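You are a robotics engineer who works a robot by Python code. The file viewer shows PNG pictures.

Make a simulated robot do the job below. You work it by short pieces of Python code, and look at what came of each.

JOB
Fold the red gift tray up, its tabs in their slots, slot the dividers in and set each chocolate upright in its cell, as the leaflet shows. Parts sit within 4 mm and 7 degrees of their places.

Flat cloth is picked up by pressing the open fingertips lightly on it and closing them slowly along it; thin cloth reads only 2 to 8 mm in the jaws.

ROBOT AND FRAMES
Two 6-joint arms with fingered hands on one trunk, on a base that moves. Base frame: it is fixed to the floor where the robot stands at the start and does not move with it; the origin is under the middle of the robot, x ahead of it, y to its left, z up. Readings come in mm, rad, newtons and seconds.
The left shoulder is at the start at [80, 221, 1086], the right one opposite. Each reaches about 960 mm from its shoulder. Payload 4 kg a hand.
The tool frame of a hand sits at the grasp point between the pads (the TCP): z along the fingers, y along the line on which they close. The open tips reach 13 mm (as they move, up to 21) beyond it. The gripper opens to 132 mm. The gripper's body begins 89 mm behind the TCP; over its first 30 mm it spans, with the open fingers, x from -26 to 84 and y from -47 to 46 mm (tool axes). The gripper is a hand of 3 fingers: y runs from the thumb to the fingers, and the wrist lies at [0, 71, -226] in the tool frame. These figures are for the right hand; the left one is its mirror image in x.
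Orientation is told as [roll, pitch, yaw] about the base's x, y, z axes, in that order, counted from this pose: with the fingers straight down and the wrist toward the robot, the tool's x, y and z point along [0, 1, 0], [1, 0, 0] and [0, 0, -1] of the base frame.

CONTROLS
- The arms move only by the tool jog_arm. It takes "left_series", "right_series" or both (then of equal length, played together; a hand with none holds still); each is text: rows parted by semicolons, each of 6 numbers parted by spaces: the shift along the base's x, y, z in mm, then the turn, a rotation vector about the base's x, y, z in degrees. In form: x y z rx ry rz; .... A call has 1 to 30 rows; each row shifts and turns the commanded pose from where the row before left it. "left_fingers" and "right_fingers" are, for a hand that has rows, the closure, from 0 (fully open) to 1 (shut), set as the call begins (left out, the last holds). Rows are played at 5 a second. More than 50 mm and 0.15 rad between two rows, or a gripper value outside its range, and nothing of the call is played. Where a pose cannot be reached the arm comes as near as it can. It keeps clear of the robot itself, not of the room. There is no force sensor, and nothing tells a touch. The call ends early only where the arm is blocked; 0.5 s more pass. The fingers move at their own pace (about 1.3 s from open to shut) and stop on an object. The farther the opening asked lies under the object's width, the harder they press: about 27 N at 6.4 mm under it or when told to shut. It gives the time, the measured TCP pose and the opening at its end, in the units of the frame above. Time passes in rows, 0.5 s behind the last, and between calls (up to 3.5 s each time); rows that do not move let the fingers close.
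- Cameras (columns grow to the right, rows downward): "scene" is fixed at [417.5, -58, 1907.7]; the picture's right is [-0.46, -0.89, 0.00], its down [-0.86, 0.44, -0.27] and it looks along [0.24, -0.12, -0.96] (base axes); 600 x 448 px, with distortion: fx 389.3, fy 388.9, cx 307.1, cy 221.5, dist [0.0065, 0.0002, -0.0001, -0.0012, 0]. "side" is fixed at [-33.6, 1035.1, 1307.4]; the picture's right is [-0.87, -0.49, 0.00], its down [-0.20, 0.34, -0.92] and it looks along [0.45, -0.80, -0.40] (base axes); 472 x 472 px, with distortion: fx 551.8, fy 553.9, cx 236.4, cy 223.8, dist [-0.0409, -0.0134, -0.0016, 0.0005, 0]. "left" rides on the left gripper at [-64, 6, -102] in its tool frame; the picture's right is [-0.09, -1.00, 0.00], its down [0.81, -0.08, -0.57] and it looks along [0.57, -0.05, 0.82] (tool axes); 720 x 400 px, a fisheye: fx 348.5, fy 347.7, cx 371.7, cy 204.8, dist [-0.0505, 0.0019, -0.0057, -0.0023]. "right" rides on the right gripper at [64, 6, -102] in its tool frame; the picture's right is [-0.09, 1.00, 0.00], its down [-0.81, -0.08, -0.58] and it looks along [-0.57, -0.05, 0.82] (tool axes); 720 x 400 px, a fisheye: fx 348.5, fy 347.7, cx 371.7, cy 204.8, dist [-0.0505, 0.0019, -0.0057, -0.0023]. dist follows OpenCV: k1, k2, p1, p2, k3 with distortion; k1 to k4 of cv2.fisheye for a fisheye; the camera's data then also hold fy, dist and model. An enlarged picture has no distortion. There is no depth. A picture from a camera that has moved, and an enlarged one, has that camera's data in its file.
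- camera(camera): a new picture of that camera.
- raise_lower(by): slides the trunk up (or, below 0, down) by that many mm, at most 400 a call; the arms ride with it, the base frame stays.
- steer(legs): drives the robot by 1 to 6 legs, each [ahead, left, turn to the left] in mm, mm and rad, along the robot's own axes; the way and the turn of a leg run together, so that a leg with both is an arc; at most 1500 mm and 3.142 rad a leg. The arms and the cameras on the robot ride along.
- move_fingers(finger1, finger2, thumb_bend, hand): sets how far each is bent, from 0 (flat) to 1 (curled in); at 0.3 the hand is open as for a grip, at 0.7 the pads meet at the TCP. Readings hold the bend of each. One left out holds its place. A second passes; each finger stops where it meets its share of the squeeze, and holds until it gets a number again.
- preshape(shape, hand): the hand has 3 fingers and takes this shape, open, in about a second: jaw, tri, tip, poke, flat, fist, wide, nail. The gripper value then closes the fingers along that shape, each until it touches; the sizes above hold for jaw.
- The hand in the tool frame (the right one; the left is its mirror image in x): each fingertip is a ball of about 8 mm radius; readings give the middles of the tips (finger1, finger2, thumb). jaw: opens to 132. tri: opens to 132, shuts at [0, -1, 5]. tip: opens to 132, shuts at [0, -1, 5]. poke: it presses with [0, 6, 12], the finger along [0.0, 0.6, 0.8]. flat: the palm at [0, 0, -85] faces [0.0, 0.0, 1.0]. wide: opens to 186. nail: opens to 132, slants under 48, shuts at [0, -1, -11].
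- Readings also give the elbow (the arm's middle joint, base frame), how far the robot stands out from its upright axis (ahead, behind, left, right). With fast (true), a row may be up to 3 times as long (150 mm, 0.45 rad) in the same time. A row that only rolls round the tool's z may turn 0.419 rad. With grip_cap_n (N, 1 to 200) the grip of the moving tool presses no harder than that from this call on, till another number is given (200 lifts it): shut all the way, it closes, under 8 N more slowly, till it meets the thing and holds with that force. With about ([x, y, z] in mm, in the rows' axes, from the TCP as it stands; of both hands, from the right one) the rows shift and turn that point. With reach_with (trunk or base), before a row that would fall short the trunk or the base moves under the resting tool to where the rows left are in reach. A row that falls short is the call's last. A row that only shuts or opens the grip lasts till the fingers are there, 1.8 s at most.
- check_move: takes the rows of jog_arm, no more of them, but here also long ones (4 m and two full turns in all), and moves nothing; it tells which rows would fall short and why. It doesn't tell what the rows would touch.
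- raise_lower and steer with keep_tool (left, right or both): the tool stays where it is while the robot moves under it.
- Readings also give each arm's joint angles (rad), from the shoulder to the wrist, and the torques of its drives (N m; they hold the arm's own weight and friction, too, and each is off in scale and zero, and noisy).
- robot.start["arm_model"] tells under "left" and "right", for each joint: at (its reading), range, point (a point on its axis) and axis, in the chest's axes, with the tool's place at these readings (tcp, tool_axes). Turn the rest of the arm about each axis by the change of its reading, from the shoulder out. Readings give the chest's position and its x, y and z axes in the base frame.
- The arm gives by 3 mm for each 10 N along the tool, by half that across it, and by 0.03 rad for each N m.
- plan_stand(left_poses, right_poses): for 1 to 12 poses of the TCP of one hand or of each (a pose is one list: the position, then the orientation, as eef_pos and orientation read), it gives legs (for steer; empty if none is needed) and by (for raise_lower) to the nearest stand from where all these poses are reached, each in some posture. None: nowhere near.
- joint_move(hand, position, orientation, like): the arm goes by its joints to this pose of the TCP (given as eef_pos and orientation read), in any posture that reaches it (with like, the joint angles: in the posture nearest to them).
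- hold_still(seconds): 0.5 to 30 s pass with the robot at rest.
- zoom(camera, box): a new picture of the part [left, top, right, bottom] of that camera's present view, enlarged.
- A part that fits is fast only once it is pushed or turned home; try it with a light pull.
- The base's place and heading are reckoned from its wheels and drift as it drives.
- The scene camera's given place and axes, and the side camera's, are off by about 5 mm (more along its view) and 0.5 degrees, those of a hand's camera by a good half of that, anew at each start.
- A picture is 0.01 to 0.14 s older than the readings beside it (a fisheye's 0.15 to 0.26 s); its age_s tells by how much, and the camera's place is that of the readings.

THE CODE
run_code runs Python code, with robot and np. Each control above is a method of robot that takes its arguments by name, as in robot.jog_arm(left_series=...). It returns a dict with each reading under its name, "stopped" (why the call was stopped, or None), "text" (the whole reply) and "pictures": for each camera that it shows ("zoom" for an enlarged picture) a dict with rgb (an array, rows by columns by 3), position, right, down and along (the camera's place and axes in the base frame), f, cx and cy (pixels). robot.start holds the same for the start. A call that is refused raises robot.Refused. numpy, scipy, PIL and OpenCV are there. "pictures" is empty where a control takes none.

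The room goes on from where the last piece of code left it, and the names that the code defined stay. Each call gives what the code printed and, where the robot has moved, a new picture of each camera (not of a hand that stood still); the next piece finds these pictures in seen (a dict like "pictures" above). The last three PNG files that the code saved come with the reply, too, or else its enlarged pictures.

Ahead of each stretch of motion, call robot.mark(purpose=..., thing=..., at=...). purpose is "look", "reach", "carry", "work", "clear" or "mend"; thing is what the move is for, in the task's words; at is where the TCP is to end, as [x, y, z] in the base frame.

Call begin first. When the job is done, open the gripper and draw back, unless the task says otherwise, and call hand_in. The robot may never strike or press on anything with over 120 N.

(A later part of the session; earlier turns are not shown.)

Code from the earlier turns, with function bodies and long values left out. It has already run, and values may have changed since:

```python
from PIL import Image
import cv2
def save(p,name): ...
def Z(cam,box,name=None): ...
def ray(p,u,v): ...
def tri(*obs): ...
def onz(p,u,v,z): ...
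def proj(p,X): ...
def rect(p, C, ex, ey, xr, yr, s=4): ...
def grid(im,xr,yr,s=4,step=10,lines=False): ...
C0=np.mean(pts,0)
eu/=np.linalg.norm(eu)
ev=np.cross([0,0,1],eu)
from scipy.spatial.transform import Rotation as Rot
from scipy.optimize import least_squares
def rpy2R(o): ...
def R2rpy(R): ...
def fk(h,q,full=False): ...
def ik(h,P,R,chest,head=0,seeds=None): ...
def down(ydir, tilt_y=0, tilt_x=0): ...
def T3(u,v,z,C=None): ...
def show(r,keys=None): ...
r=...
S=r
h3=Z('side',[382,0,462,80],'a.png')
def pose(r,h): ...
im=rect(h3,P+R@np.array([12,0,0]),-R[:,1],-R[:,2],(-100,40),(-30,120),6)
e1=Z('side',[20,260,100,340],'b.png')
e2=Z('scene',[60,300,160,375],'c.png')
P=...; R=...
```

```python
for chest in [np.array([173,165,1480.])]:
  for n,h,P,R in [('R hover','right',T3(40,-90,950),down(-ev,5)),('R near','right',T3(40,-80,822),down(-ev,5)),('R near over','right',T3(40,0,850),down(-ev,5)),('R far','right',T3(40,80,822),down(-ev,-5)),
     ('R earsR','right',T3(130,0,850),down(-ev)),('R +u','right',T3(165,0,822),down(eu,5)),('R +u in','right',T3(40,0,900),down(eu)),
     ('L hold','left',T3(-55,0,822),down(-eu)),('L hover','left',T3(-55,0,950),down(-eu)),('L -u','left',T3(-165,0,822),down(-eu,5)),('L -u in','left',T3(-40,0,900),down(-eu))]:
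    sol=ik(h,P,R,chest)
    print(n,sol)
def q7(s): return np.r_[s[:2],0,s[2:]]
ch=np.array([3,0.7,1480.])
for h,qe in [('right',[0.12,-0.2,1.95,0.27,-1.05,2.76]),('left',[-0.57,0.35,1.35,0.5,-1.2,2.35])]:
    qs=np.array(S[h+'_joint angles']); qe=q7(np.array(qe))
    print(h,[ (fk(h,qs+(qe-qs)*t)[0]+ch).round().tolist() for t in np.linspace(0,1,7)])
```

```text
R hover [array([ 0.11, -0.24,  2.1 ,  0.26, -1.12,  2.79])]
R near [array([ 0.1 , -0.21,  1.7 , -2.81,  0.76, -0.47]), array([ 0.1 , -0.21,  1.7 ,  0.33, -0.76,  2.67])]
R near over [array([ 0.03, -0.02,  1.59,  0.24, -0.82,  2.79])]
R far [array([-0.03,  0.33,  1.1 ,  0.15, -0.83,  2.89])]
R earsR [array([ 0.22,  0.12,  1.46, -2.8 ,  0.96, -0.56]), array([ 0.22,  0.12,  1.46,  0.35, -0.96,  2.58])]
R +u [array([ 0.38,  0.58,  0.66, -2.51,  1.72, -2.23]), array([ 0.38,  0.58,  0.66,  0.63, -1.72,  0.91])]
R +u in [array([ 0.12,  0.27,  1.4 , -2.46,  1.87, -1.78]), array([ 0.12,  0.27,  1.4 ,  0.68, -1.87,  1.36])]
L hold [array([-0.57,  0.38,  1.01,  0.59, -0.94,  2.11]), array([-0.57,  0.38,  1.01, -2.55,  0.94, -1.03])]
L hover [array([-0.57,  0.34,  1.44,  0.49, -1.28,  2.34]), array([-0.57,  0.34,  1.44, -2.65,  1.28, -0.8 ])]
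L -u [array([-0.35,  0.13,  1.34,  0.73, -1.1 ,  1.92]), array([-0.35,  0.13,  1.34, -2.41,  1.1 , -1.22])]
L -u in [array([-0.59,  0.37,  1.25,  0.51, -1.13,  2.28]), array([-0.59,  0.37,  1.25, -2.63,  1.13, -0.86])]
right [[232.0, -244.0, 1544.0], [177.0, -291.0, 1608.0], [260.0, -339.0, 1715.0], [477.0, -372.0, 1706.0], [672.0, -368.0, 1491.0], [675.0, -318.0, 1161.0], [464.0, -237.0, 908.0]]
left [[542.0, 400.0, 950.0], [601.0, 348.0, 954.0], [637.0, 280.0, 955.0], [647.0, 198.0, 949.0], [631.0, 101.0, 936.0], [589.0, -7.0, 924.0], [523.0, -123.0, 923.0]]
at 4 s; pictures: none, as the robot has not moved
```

```python
BASE1=np.array([170,162,0.])
robot.mark(purpose='reach',thing='red gift tray blank',at=T3(40,-90,950).round().tolist())
r=robot.raise_lower(by=394); show(r)
def jm(h,P,R,like=None):
    kw={} if like is None else {'like':[float(x) for x in q7(np.array(like))]}
    return robot.joint_move(hand=h,position=[float(x) for x in P],orientation=[float(x) for x in R2rpy(R)],**kw)
try:
    r=jm('right',T3(40,-90,950)-BASE1,down(-ev,5),[0.11,-0.24,2.1,0.26,-1.12,2.79]); show(r)
except robot.Refused as e: print('REF',e)
```

```text
left [541.6, 400.5, 946.3] [0.189, -0.477, -0.047] w 39.9 bend [0.62, 0.62, 0.48] tips [[-11.5, 27.8, -10.9], [11.4, 28.0, -11.2], [-0.5, -28.9, -12.2]] q [0.321, 0.171, 0.0, 1.686, -0.239, -2.009, -0.346]
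right [234.7, -245.1, 1541.2] [0.002, 0.001, 0.0] w 40.8 bend [0.62, 0.62, 0.48] tips [[12.0, 28.2, -11.5], [-11.8, 28.5, -10.8], [0.4, -28.6, -12.3]] q [0.108, 1.417, 0.0, 2.297, 0.073, 1.874, -0.061]
t 8.8 stopped None chest [3.2, 0.3, 1479.0] base [0.2, 3.2, 0.0]
left [542.4, 400.8, 948.0] [0.189, -0.477, -0.047] w 39.9 bend [0.62, 0.62, 0.48] tips [[-11.5, 27.8, -10.9], [11.4, 28.0, -11.2], [-0.5, -28.9, -12.2]] q [0.319, 0.175, 0.0, 1.686, -0.241, -2.012, -0.347]
right [454.5, -228.2, 948.8] [-0.001, 0.087, -2.92] w 41.0 bend [0.62, 0.62, 0.48] tips [[12.0, 28.2, -11.5], [-11.8, 28.5, -10.8], [0.4, -28.6, -12.3]] q [0.098, -0.239, 0.0, 2.103, 0.253, -1.115, 2.8]
t 15.7 stopped None chest [3.1, -0.3, 1480.0] base [0.2, 3.2, 0.0]
at 16 s; pictures: scene, right, left, side
```

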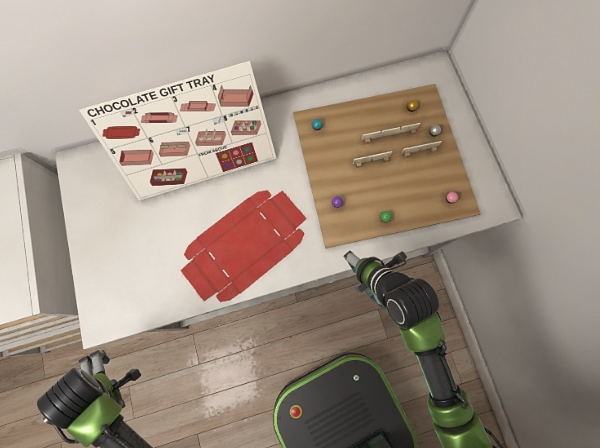

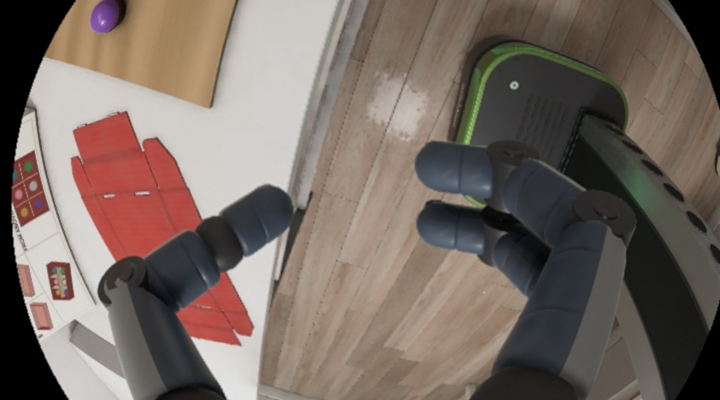

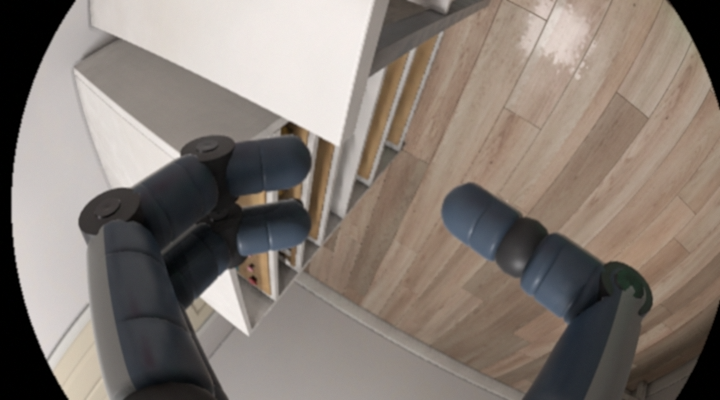

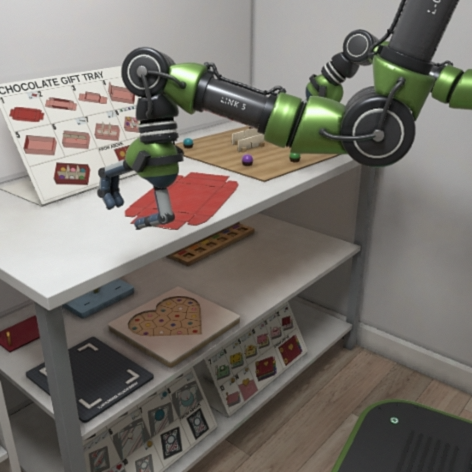

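```python
cal1=dict(seen); cal1_r=r
cal1['rz']=Z('right',[50,90,290,350],'a.png')
cal1['rz2']=Z('right',[40,0,260,130],'b.png')
robot.mark(purpose='reach',thing='red gift tray blank',at=T3(-55,0,950).round().tolist())
r=jm('left',T3(-55,0,950)-BASE1,down(-eu),[-0.57,0.34,1.44,0.49,-1.28,2.34]); show(r)
r=robot.steer(legs=[[170,160,0]]); show(r); S=r
```

```text
left [522.9, -117.2, 950.3] [-0.002, 0.001, 1.79] w 39.9 bend [0.62, 0.62, 0.48] tips [[-11.5, 27.8, -10.9], [11.4, 28.0, -11.2], [-0.5, -28.9, -12.2]] q [-0.562, 0.335, 0.0, 1.461, 0.494, -1.293, 2.339]
right [454.1, -228.5, 949.1] [-0.003, 0.086, -2.918] w 41.0 bend [0.62, 0.62, 0.48] tips [[12.0, 28.2, -11.5], [-11.8, 28.5, -10.8], [0.4, -28.6, -12.3]] q [0.099, -0.241, 0.0, 2.105, 0.253, -1.115, 2.798]
t 20.0 stopped None chest [3.2, -0.5, 1479.6] base [0.2, 3.2, 0.0]
left [695.5, 38.2, 951.9] [-0.002, 0.0, 1.781] w 39.9 bend [0.62, 0.62, 0.48] tips [[-11.5, 27.8, -10.9], [11.4, 28.0, -11.2], [-0.5, -28.9, -12.2]] q [-0.562, 0.332, 0.0, 1.464, 0.494, -1.293, 2.339]
right [626.7, -76.2, 950.2] [0.0, 0.09, -2.929] w 41.0 bend [0.62, 0.62, 0.48] tips [[12.0, 28.2, -11.5], [-11.8, 28.5, -10.8], [0.4, -28.6, -12.3]] q [0.099, -0.243, 0.0, 2.107, 0.253, -1.115, 2.798]
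t 22.5 stopped None chest [176.7, 155.4, 1480.0] base [173.6, 157.8, -0.007]
at 23 s; pictures: scene, right, left, side, a.png, b.png
```

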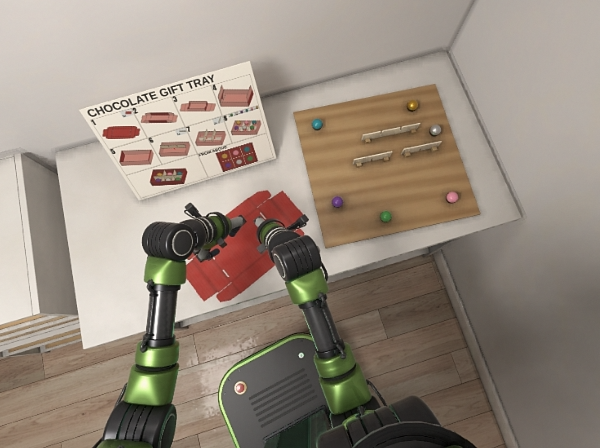

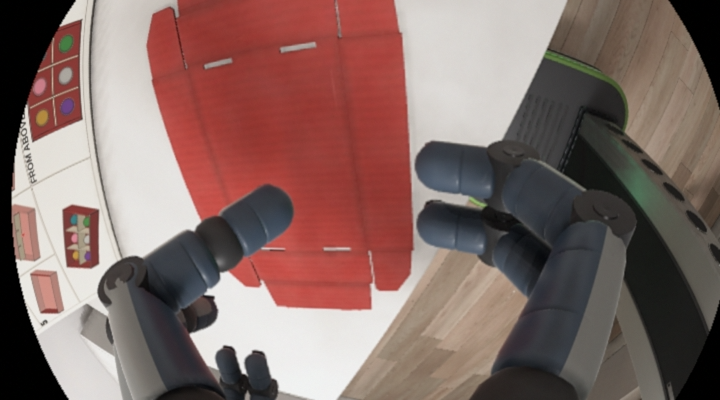

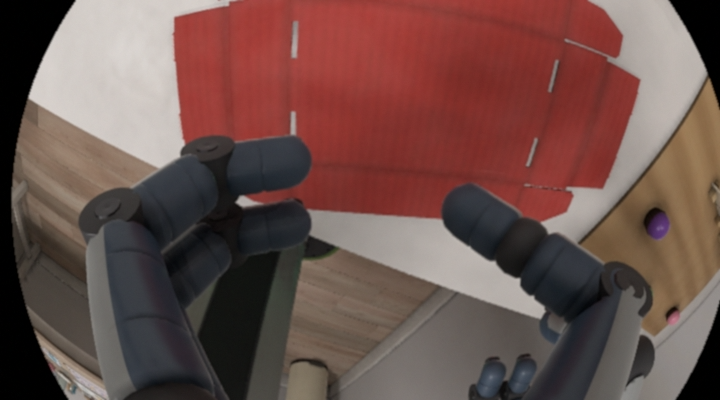

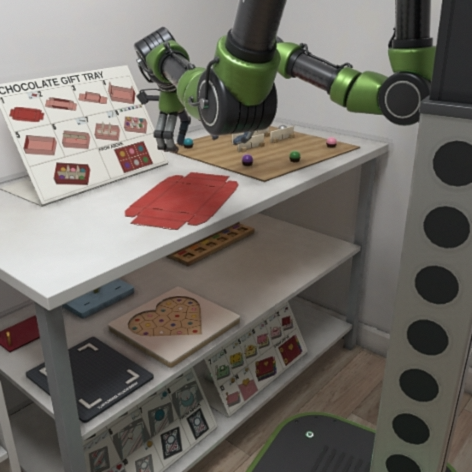

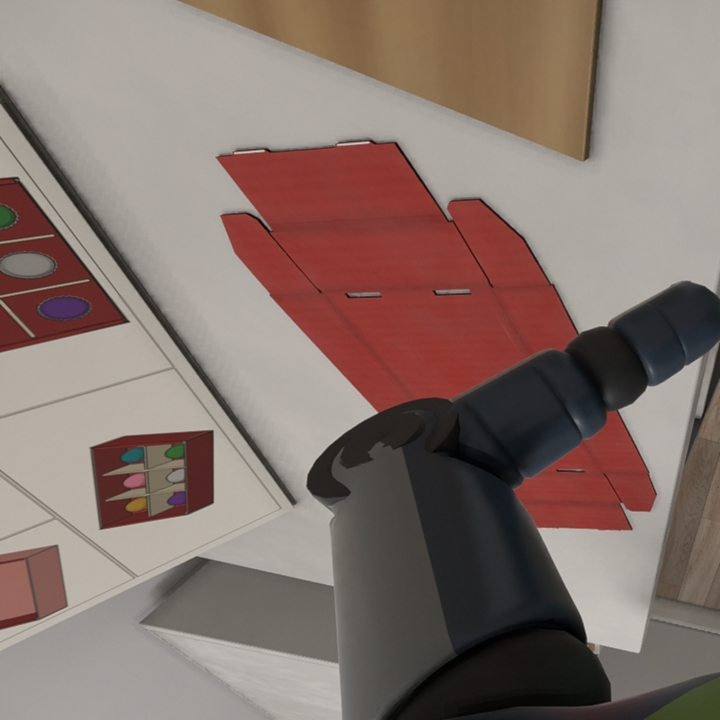

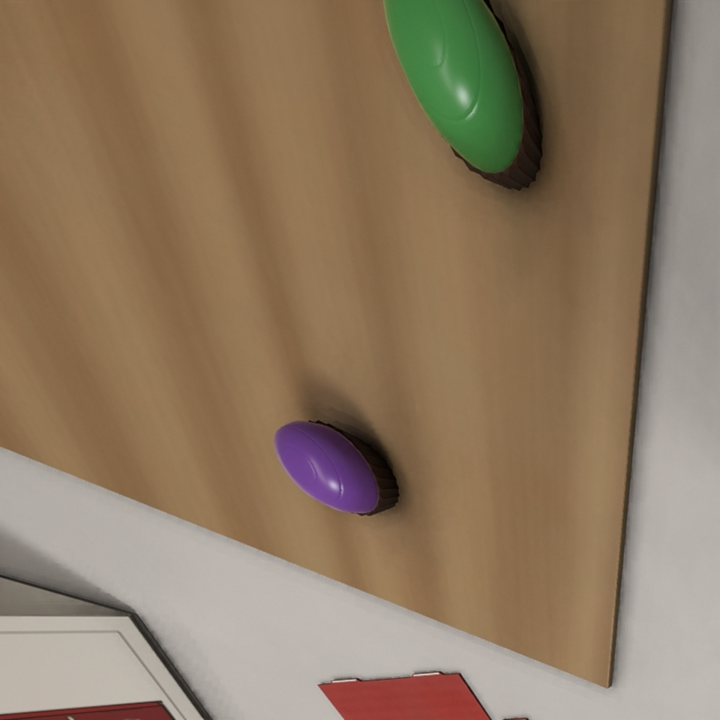

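```python
cal2=dict(seen); cal2_r=S
cal2['r1']=Z('right',[150,0,420,130],'a.png')
cal2['r2']=Z('right',[250,200,430,330],'b.png')
cal2['l1']=Z('left',[490,0,660,230],'c.png')
```

```text
at 23 s; pictures: a.png, b.png, c.png
```

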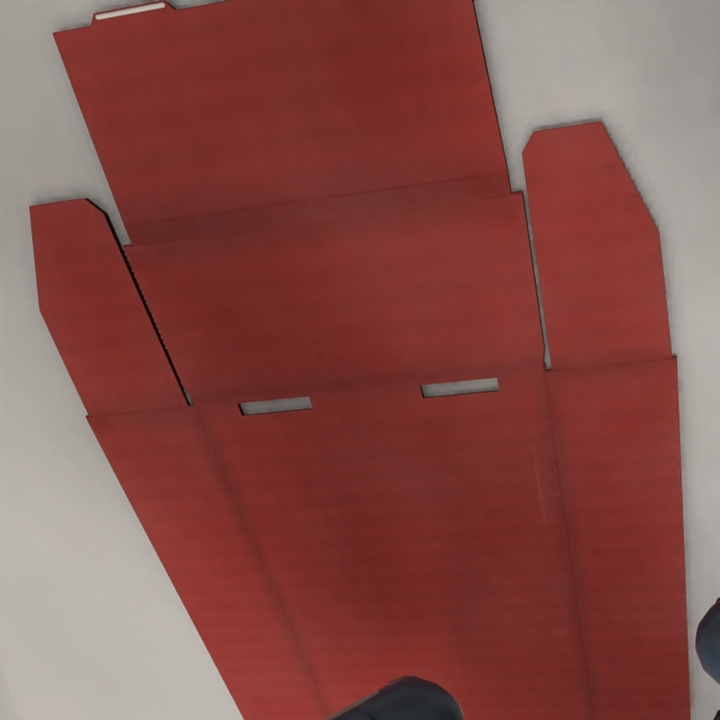

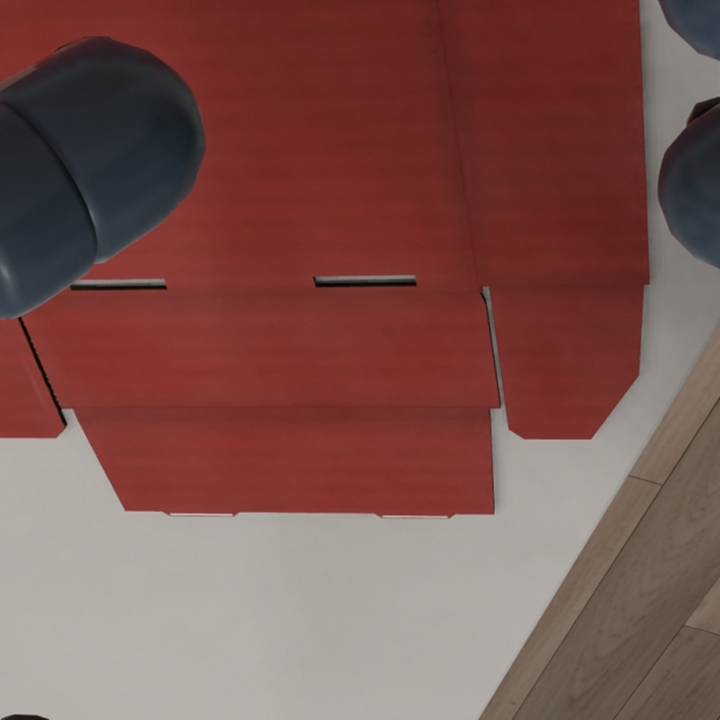

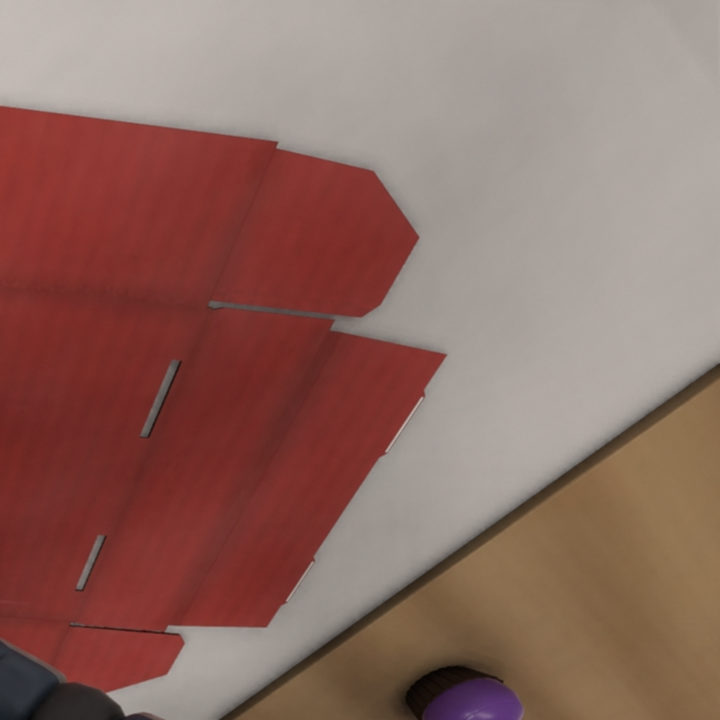

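```python
cal2['l2']=Z('left',[160,0,340,180],'a.png')
cal2['l3']=Z('left',[250,110,510,270],'b.png')
cal2['r3']=Z('right',[230,120,490,270],'c.png')
for k in ['r1','r2','l1','l2','l3','r3','left','right']:
    print(k,{a:(np.round(b,4).tolist() if not isinstance(b,str) else b) for a,b in cal2[k].items() if a!='rgb'})
```

```text
r1 {'position': [624.0, -141.3, 1049.5], 'right': [-0.9892, -0.1187, -0.0865], 'down': [-0.1469, 0.8007, 0.5809], 'along': [0.0004, 0.5873, -0.8094], 'f': 653.8, 'cx': 613.5, 'cy': 716.0, 'age_s': 0.234}
r2 {'position': [624.0, -141.3, 1049.5], 'right': [-0.9892, -0.1187, -0.0865], 'down': [-0.1469, 0.8007, 0.5809], 'along': [0.0004, 0.5873, -0.8094], 'f': 1271.9, 'cx': 493.2, 'cy': 114.7, 'age_s': 0.234}
l1 {'position': [756.2, 57.3, 1050.8], 'right': [0.3004, -0.9538, 0.0007], 'down': [-0.7818, -0.2457, 0.573], 'along': [-0.5464, -0.1726, -0.8196], 'f': 586.9, 'cx': -208.2, 'cy': 659.8, 'age_s': 0.198}
l2 {'position': [756.2, 57.3, 1050.8], 'right': [0.3004, -0.9538, 0.0007], 'down': [-0.7818, -0.2457, 0.573], 'along': [-0.5464, -0.1726, -0.8196], 'f': 920.4, 'cx': 804.2, 'cy': 782.6, 'age_s': 0.198}
l3 {'position': [756.2, 57.3, 1050.8], 'right': [0.3004, -0.9538, 0.0007], 'down': [-0.7818, -0.2457, 0.573], 'along': [-0.5464, -0.1726, -0.8196], 'f': 883.1, 'cx': 334.0, 'cy': 402.8, 'age_s': 0.198}
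r3 {'position': [624.0, -141.3, 1049.5], 'right': [-0.9892, -0.1187, -0.0865], 'down': [-0.1469, 0.8007, 0.5809], 'along': [0.0004, 0.5873, -0.8094], 'f': 888.4, 'cx': 396.0, 'cy': 388.2, 'age_s': 0.234}
left {'position': [756.2, 57.3, 1050.8], 'right': [0.3004, -0.9538, 0.0007], 'down': [-0.7818, -0.2457, 0.573], 'along': [-0.5464, -0.1726, -0.8196], 'f': 348.5, 'cx': 371.7, 'cy': 204.8, 'fy': 347.7, 'dist': [-0.0505, 0.0019, -0.0057, -0.0023], 'model': 'fisheye', 'age_s': 0.198}
right {'position': [624.0, -141.3, 1049.5], 'right': [-0.9892, -0.1187, -0.0865], 'down': [-0.1469, 0.8007, 0.5809], 'along': [0.0004, 0.5873, -0.8094], 'f': 348.5, 'cx': 371.7, 'cy': 204.8, 'fy': 347.7, 'dist': [-0.0505, 0.0019, -0.0057, -0.0023], 'model': 'fisheye', 'age_s': 0.234}
at 23 s; pictures: a.png, b.png, c.png
```

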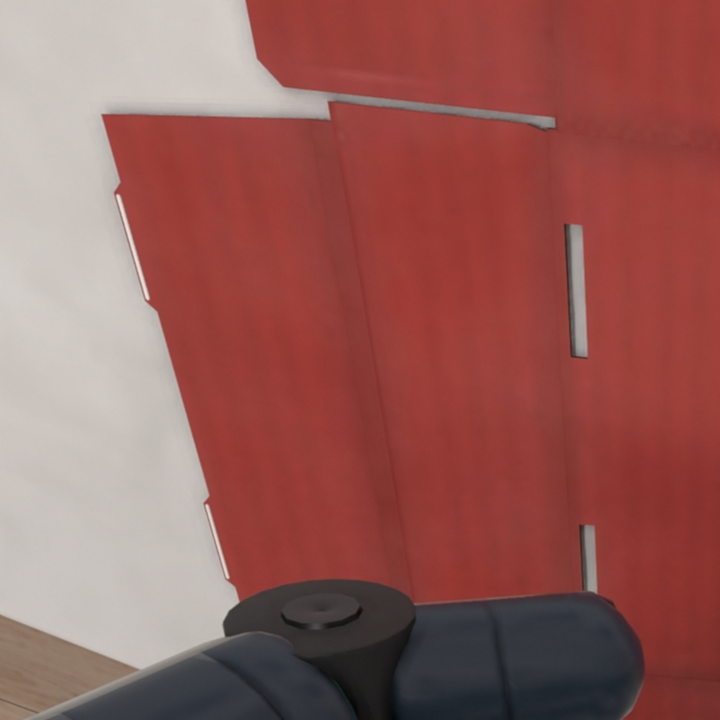

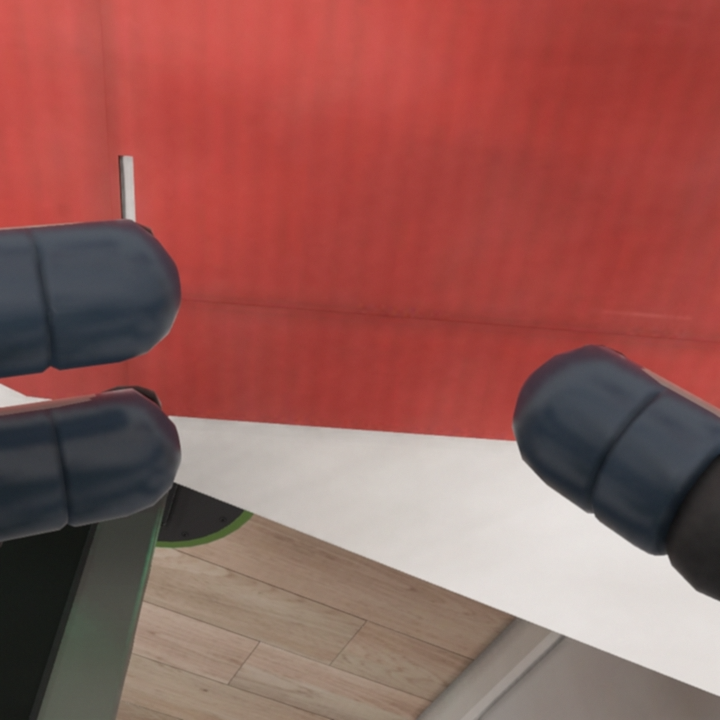

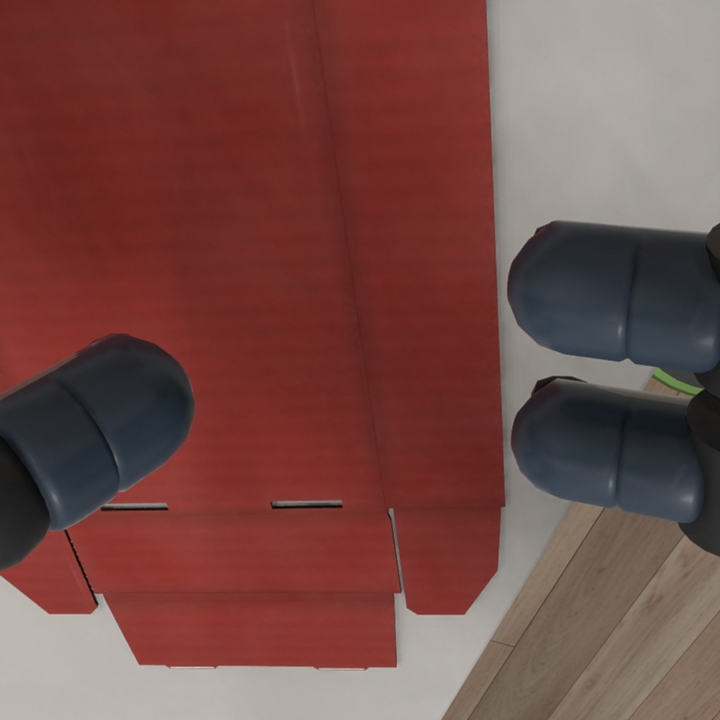

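```python
MOUNT={'left':np.zeros(6),'right':np.zeros(6)}
def corr(p,m):
    # m: dpos (camera axes, mm), drot (camera axes, deg)
    A=np.stack([p['right'],p['down'],p['along']],1); U,_,Vt=np.linalg.svd(A); A=U@Vt
    q=dict(p); q['position']=np.array(p['position'])+A@m[:3]
    B=A@Rot.from_rotvec(m[3:],degrees=True).as_matrix()
    q['right'],q['down'],q['along']=B[:,0],B[:,1],B[:,2]; return q
obsB=[('right','r1',[(182,55.6,53,33),(93.3,102.4,86,416),(93.3,-102.4,677,355),(137.5,-61.6,523,192),(137.5,61.6,123,246),(149.5,85.2,30,207),(149.5,-85.2,602,121),(91,45,241,410),(91,19.5,311,403),(91,-19.5,423,391),(91,-45,498,384)]),
('right','r2',[(-93.3,-102.4,650,284),(-137.5,-61.6,500,407),(-182,-55.6,494,514),(-182,55.6,125,511),(-137.5,61.6,62,408),(-149.5,-85.2,592,439),(-91,-19.5,315,282),(-91,-45,416,281),(-91,19.5,166,284)]),
('left','l1',[(93.3,102.4,278,141),(149.5,85.2,420,237),(137.5,61.6,335,319),(182,55.6,447,354),(182,-55.6,267,627),(91,45,177,360),(91,19.5,145,437),(91,-19.5,101,536),(91,-45,80,590)]),
('left','l2',[(-182,55.6,102,114),(-137.5,61.6,328,101),(-91,45,573,225),(-91,19.5,580,357),(-91,-19.5,588,525)])]
tipsO=[('right','r3',[(0,576,288),(1,567,441),(2,130,398)]),('left','l3',[(0,110,291),(1,124,452),(2,580,411)])]
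def res(x,verbose=False):
    m={'right':x[:6],'left':x[6:12]}; cx,cy,cz,yaw,sc_=x[12:17]; hp={'right':x[17:23],'left':x[23:29]}
    a=np.radians(yaw); e2_=np.array([np.cos(a),np.sin(a),0]); e1_=np.array([np.sin(a),-np.cos(a),0])
    out=[]
    for h,k,L in obsB:
        L=np.array(L,float); X=np.array([cx,cy,cz])+sc_*(L[:,:1]*e1_+L[:,1:2]*e2_)
        P,R=pose(cal2_r,h); X=P+Rot.from_rotvec(hp[h][3:],degrees=True).apply(X-P)+hp[h][:3]
        d=proj(corr(cal2[k],m[h]),X)-L[:,2:]; out+=list(d.ravel()/1.2)
        if verbose: print(k,np.abs(d).max(0))
    for h,k,L in tipsO:
        P,R=pose(cal2_r,h); L=np.array(L,float)
        X=np.array([P+R@np.array(cal2_r[h+'_fingertips'][int(i)]) for i in L[:,0]])
        d=proj(corr(cal2[k],m[h]),X)-L[:,1:]; out+=list(d.ravel()/5)
        if verbose: print(k,d.ravel())
    for h in m: out+=list(m[h]/np.array([2.5,2.5,2.5,.3,.3,.3]))+list(hp[h]/np.array([.7,.7,.7,.2,.2,.2]))
    out.append((sc_-1.005)/.01)
    return np.array(out)
x0=np.r_[np.zeros(12),703,-8,825,12.8,1,np.zeros(12)]
s=least_squares(res,x0); res(s.x,True); print(s.x[:12],s.x[12:17].tolist(),s.x[17:]); print('sd',np.sqrt(np.diag(np.linalg.inv(s.jac.T@s.jac)))[:17])
```

```text
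r1 [0.87 2.3 ]
r2 [0.57 1.36]
l1 [2.11 0.88]
l2 [1.25 0.58]
r3 [-2.01 -3.34  4.32 -4.35  1.15  5.12]
l3 [ 0.52 -0.82 -6.61 -0.69  3.94  3.95]
[ 3.9   0.87 -5.11 -0.11  0.03  0.   -1.87  2.22  1.58 -0.34  0.12 -0.04] [697.6870882600494, -0.6730928787106935, 822.5141217266414, 12.441343416838558, 1.0147044056951156] [-0.09 -0.19 -0.57 -0.04 -0.02  0.1   0.09  0.19  0.57  0.07 -0.1  -0.1 ]
sd [0.55 0.49 1.01 0.17 0.2  0.2  0.52 0.51 0.95 0.2  0.19 0.21 0.69 0.68 1.21 0.22 0.01]
at 23 s; pictures: none, as the robot has not moved
```

```python
MOUNT={'right':s.x[:6].copy(),'left':s.x[6:12].copy()}
def setframe(cx,cy,yaw):
    global C0,eu,ev
    a=np.radians(yaw); ev=np.array([np.cos(a),np.sin(a),0]); eu=np.array([np.sin(a),-np.cos(a),0]); C0=np.array([cx,cy,822.5])
setframe(697.7,-0.7,12.44)
def uvz(P): P=np.array(P,float); return np.array([(P-C0)@eu,(P-C0)@ev,P[2]])
CMD={h:pose(S,h) for h in ['left','right']}
from scipy.spatial.transform import Slerp
def seg(a,b,step=30,rstep=7,ease=True,n=None):
    (P0,Ra),(P1,Rb)=a,b; P0=np.array(P0,float);P1=np.array(P1,float)
    rv=Rot.from_matrix(Rb@Ra.T).as_rotvec()
    if n is None: n=max(1,int(np.ceil(max(np.linalg.norm(P1-P0)/step,np.degrees(np.linalg.norm(rv))/rstep)*(1.25 if ease else 1))))
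    t=np.arange(1,n+1)/n
    if ease: t=0.5*t+0.5*(3*t**2-2*t**3)
    return [(P0+(P1-P0)*k,Rot.from_rotvec(rv*k).as_matrix()@Ra) for k in t]
def path(h,*wps,step=30,rstep=7,ease=True,start=None):
    out=[];cur=CMD[h] if start is None else start
    for w in wps:
        st_=w[2] if len(w)>2 else step
        R=cur[1] if w[1] is None else w[1]
        out+=seg(cur,(w[0],R),st_,rstep,ease); cur=out[-1]
    return out
def rows(h,poses):
    cur=CMD[h];o=[]
    for P,R in poses:
        d=np.r_[P-cur[0],Rot.from_matrix(R@cur[1].T).as_rotvec(degrees=True)]; o.append(' '.join('%.3f'%x for x in d)); cur=(P,R)
    return ';'.join(o)
def tipsW(r,h):
    P,R=pose(r,h); return np.array([P+R@np.array(t) for t in r[h+'_fingertips']])
def brief(r,hs=('left','right')):
    for h in hs:
        P,R=pose(r,h)
        print(h,'uvz',uvz(P).round(1),'err',(uvz(P)-uvz(CMD[h][0])).round(1),'rerr',Rot.from_matrix(R@CMD[h][1].T).as_rotvec(degrees=True).round(1),'w',r[h+'_grip_width'],'tips',r[h+'_fingertips'],'\n    tipsUVZ',[uvz(t).round(1).tolist() for t in tipsW(r,h)],'tq',r[h+'_joint torques'])
    ex=[l for l in r['text'].split('\n') if any(w in l for w in ['reach','block','short','stopped','back'])]
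    print('t',r['clock'],'stopped',r['stopped'],ex,'chest',r['chest position'])
LOG=[]
def play(left=None,right=None,lf=None,rf=None,quiet=False,**kw):
    global S
    n=max(len(left or []),len(right or []),1); ps={}
    for h,p,f in [('left',left,lf),('right',right,rf)]:
        if p is None and f is None: continue
        p=list(p or [CMD[h]]); p+= [p[-1]]*(n-len(p)); ps[h]=(p,f)
    for i in range(0,n,30):
        a=dict(kw)
        for h,(p,f) in ps.items():
            a[h+'_series']=rows(h,p[i:i+30])
            if f is not None and i==0: a[h+'_fingers']=float(f)
        r=robot.jog_arm(**a); S=r; LOG.append((a,{k:v for k,v in r.items() if k!='pictures'}))
        for h,(p,f) in ps.items(): CMD[h]=p[i:i+30][-1]
        if r['stopped'] or 'out of reach' in r['text']:
            print('!!',r['text']); 
            for h in ps: CMD[h]=pose(r,h)
            raise RuntimeError('stopped')
    if not quiet: brief(r,list(ps))
    return r
def ZC(cam,box,name=None):
    p=Z(cam,box,name); return corr(p,MOUNT[cam]) if cam in MOUNT else p
RL=down(-eu); RN=down(-ev,5)
robot.mark(purpose='reach',thing='red gift tray: floor panel and near long wall',at=T3(-65,0,843).round().tolist())
r=play(left=path('left',(T3(-65,0,843),RL)),right=path('right',(T3(40,-88,840),RN)),lf=0.45)
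za=ZC('right',[330,100,530,280],'a.png')
zb_=Z('side',[140,135,240,235],'b.png')
```

```text
left uvz [-64.9  -0.4 841.4] err [ 0.1 -0.4 -1.6] rerr [ 0.1 -0.   0.1] w 71.9 tips [[-12.2, 44.2, 4.9], [11.4, 43.8, 5.4], [-0.2, -44.3, 4.4]] 
    tipsUVZ [[-109.2, 11.7, 836.6], [-108.7, -11.9, 836.1], [-20.6, -0.1, 836.9]] tq [0.2, 20.15, -0.39, 7.46, 0.26, 0.29, -0.11]
right uvz [ 40.6 -87.3 840.2] err [0.6 0.7 0.2] rerr [ 0.2  0.1 -0.3] w 41.0 tips [[12.0, 28.2, -11.5], [-11.8, 28.5, -10.8], [0.4, -28.6, -12.3]] 
    tipsUVZ [[52.5, -116.5, 849.2], [28.7, -116.6, 848.5], [41.2, -59.9, 854.9]] tq [0.14, 6.27, 0.93, 11.88, 0.13, 0.68, 0.09]
t 24.8 stopped None [] chest [177.1, 156.7, 1480.1]
at 25 s; pictures: scene, right, left, side, a.png, b.png
```

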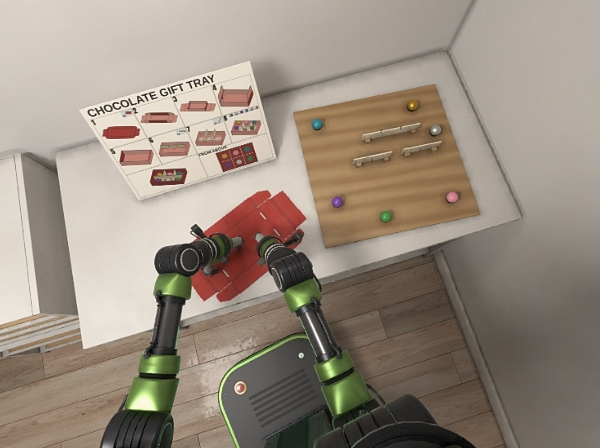

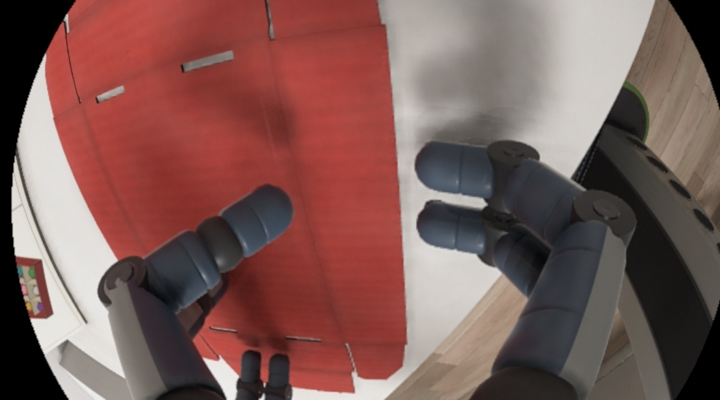

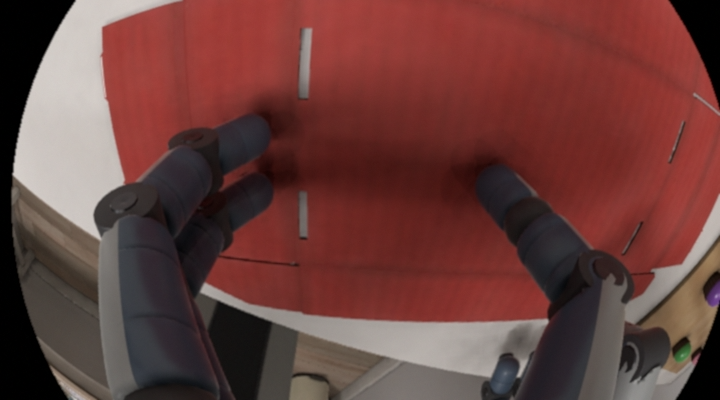

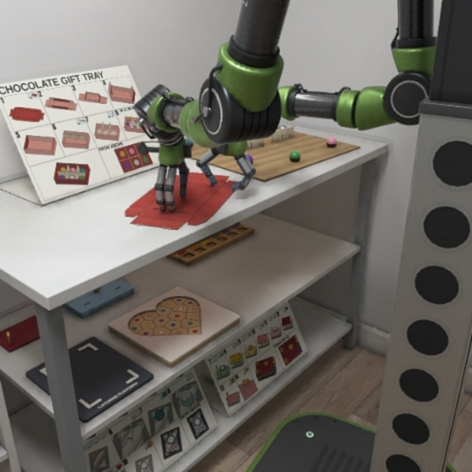

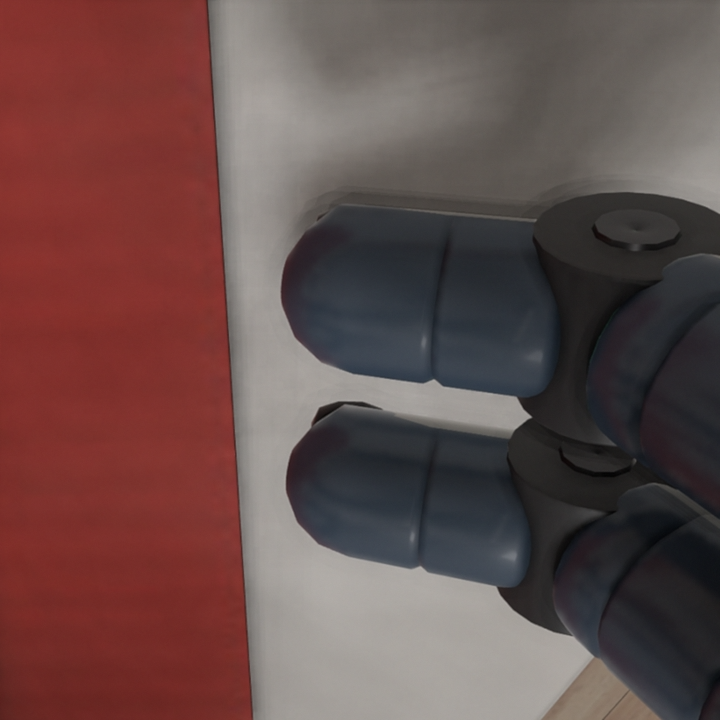

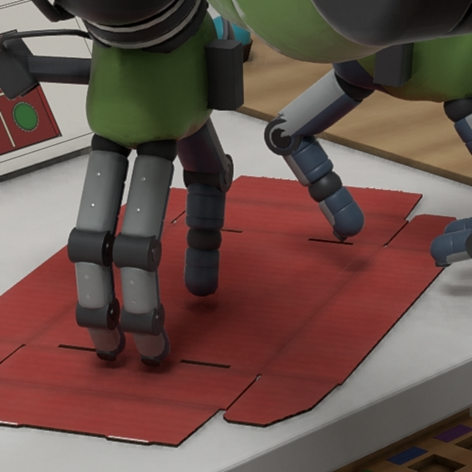

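```python
ZT=822.5
def panel_pts(ang):
    # ang: dict N,F (walls), eNL,eNR,eFL,eFR (ears), L,R = (end wall, strip, flap) in deg; returns dict name-> polygon in (u,v,h)
    g=lambda k,d=0: ang.get(k,d)
    out={'floor':np.array([[-96.9,-61.9,0],[96.9,-61.9,0],[96.9,61.9,0],[-96.9,61.9,0]])}
    for su in(-1,1):
        for sv in(-1,1): out['slot%d%d'%(su,sv)]=np.array([[su*90.3,sv*19.8,0],[su*94.4,sv*19.8,0],[su*94.4,sv*45.7,0],[su*90.3,sv*45.7,0]])
    for W,sv in(('N',-1),('F',1)):
        a=np.radians(g(W)); d=np.array([0,sv*np.cos(a),np.sin(a)]); n=np.array([0,-sv*np.sin(a),np.cos(a)]); o=np.array([0,sv*61.9,0]); U=np.array([1.,0,0])
        out[W]=np.array([o-94.7*U,o+94.7*U,o+94.7*U+42*d,o-94.7*U+42*d])
        for E,su in(('L',-1),('R',1)):
            b=np.radians(g('e'+W+E)); e=su*U*np.cos(b)+n*np.sin(b); oo=o+su*94.7*U
            out['e'+W+E]=np.array([oo+p*e+q*d for p,q in[(0,2.3),(53,2.3),(57,6.3),(57,24.5),(32,38.3),(0,40.8)]])
    for E,su in(('L',-1),('R',1)):
        an=np.radians(np.cumsum(g(E,(0,0,0)))); o=np.array([su*96.9,0,0]); V=np.array([0,1.,0])
        for nm,a,l,w0,w1 in zip(('wall','strip','flap'),an,(42.6,4.6,40.6),(62.5,59.5,59.3),(62.5,59.3,56.4)):
            d=np.array([su*np.cos(a),0,np.sin(a)]); o2=o+l*d
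            out[E+nm]=np.array([o-w0*V,o+w0*V,o2+w1*V,o2-w1*V]); o=o2
        for sv in(-1,1): out[E+'tab%d'%sv]=np.array([o+sv*21*V,o+sv*44*V,o+sv*42.5*V+2.5*d,o+sv*22.5*V+2.5*d])
    return out
def W3(p): p=np.atleast_2d(p); return np.array([C0[0],C0[1],ZT])+p[:,:1]*eu+p[:,1:2]*ev+p[:,2:3]*np.array([0,0,1.])
def overlay(p,ang={},name=None,extra=None,scale=1,only=None):
    im=cv2.resize(p['rgb'],None,fx=scale,fy=scale,interpolation=cv2.INTER_CUBIC)
    polys=[v for k,v in panel_pts(ang).items() if only is None or k in only]+(extra or [])
    for poly in polys:
        pts=np.concatenate([np.linspace(poly[i],poly[(i+1)%len(poly)],12) for i in range(len(poly))])
        X=W3(pts)
        if ((X-p['position'])@p['along']).min()<5: continue
        uv=(proj(p,X)+.5)*scale-.5
        cv2.polylines(im,[(uv*16).astype(np.int32)],True,(0,255,255),1,cv2.LINE_AA,4)
    if name: Image.fromarray(im).save(name)
    return im
def SE(h): return corr(seen[h],MOUNT[h])
overlay(SE('left'),{},'a.png',scale=1.6); overlay(SE('right'),{},'b.png',scale=1.6); overlay(za,{},'c.png');
```

```text
at 25 s; pictures: a.png, b.png, c.png
```

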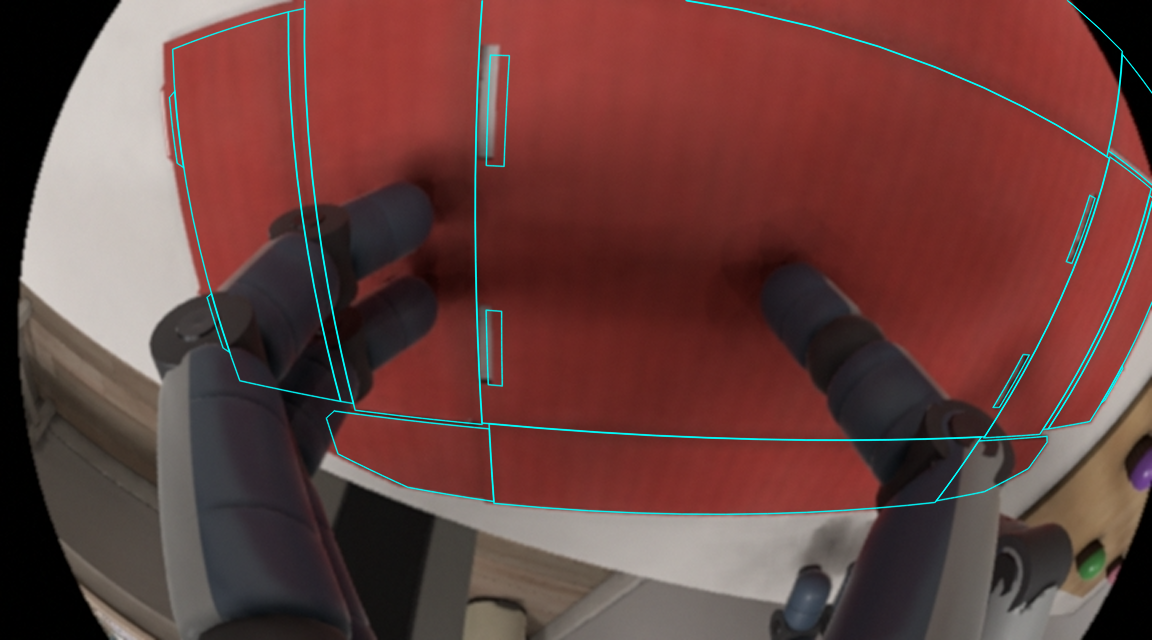

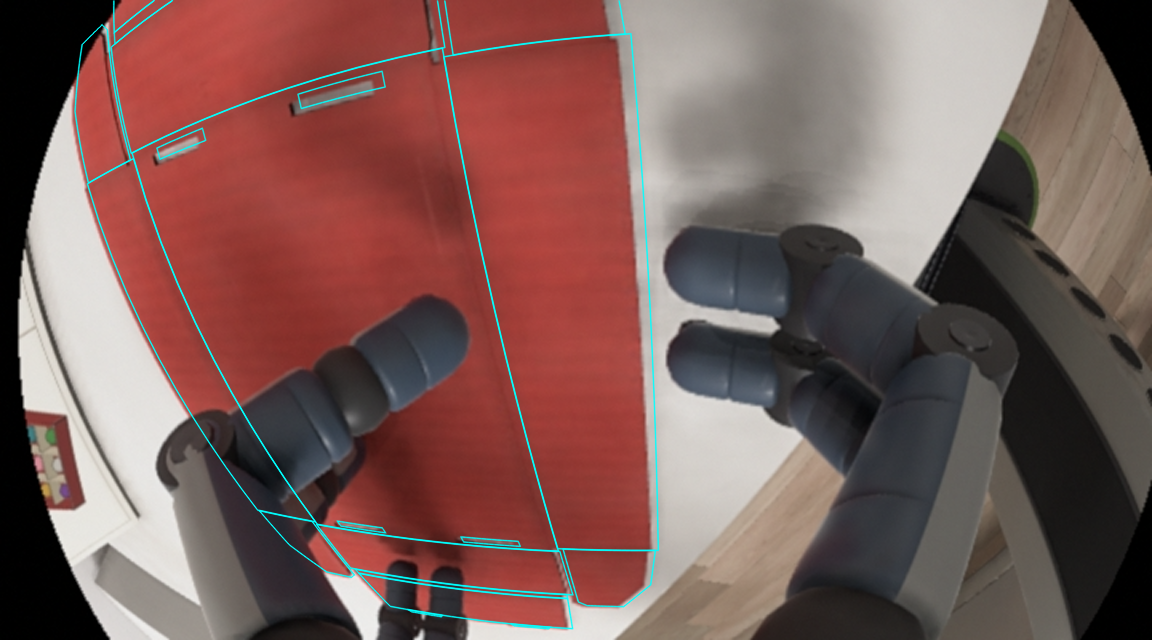

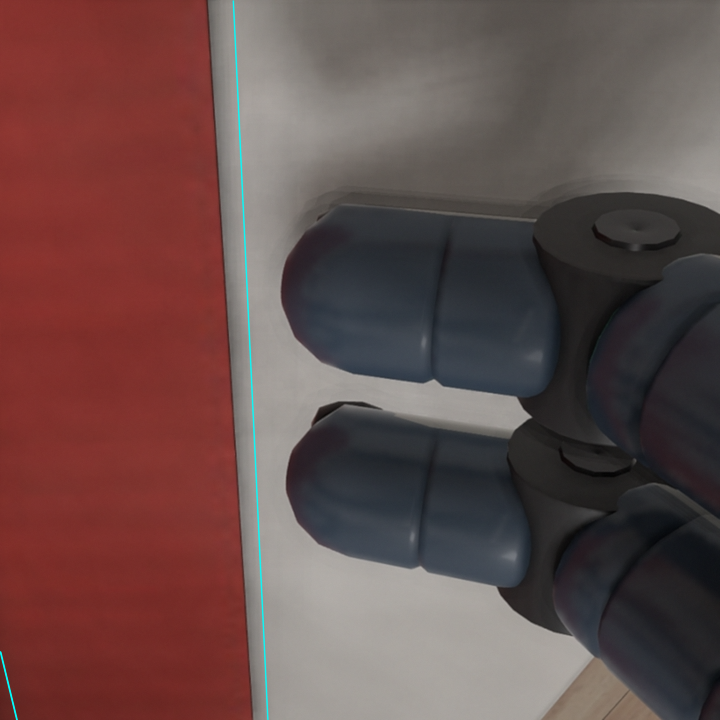

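```python
robot.mark(purpose='reach',thing='red gift tray: floor panel and near long wall',at=T3(40,-87,822).round().tolist())
r=play(left=path('left',(T3(-65,0,833),RL),step=4),right=path('right',(T3(40,-86,822),RN),step=6))
za=ZC('right',[330,100,530,280],'a.png')
zb_=Z('side',[180,155,260,235],'b.png')
zl=ZC('left',[430,300,570,400],'c.png')
```

```text
left uvz [-64.4  -0.8 835.9] err [ 0.6 -0.8  2.9] rerr [0.2 0.2 0.2] w 71.8 tips [[-12.0, 45.1, 5.2], [13.1, 44.4, 5.0], [-0.2, -44.3, 4.4]] 
    tipsUVZ [[-109.6, 11.0, 830.9], [-108.8, -14.1, 831.1], [-20.1, -0.5, 831.3]] tq [1.05, 15.62, -0.56, 3.67, -0.41, 0.77, -0.73]
right uvz [ 39.6 -85.9 824. ] err [-0.4  0.1  2. ] rerr [ 0.1 -0.  -0.1] w 41.0 tips [[12.0, 28.2, -11.5], [-11.8, 28.5, -10.8], [0.4, -28.6, -12.3]] 
    tipsUVZ [[51.6, -115.0, 833.0], [27.8, -115.2, 832.3], [40.1, -58.4, 838.8]] tq [0.9, 6.65, 1.04, 11.83, 0.32, 0.61, 0.02]
t 26.1 stopped None [] chest [174.7, 156.5, 1480.7]
at 26 s; pictures: scene, right, left, side, a.png, b.png, c.png
```

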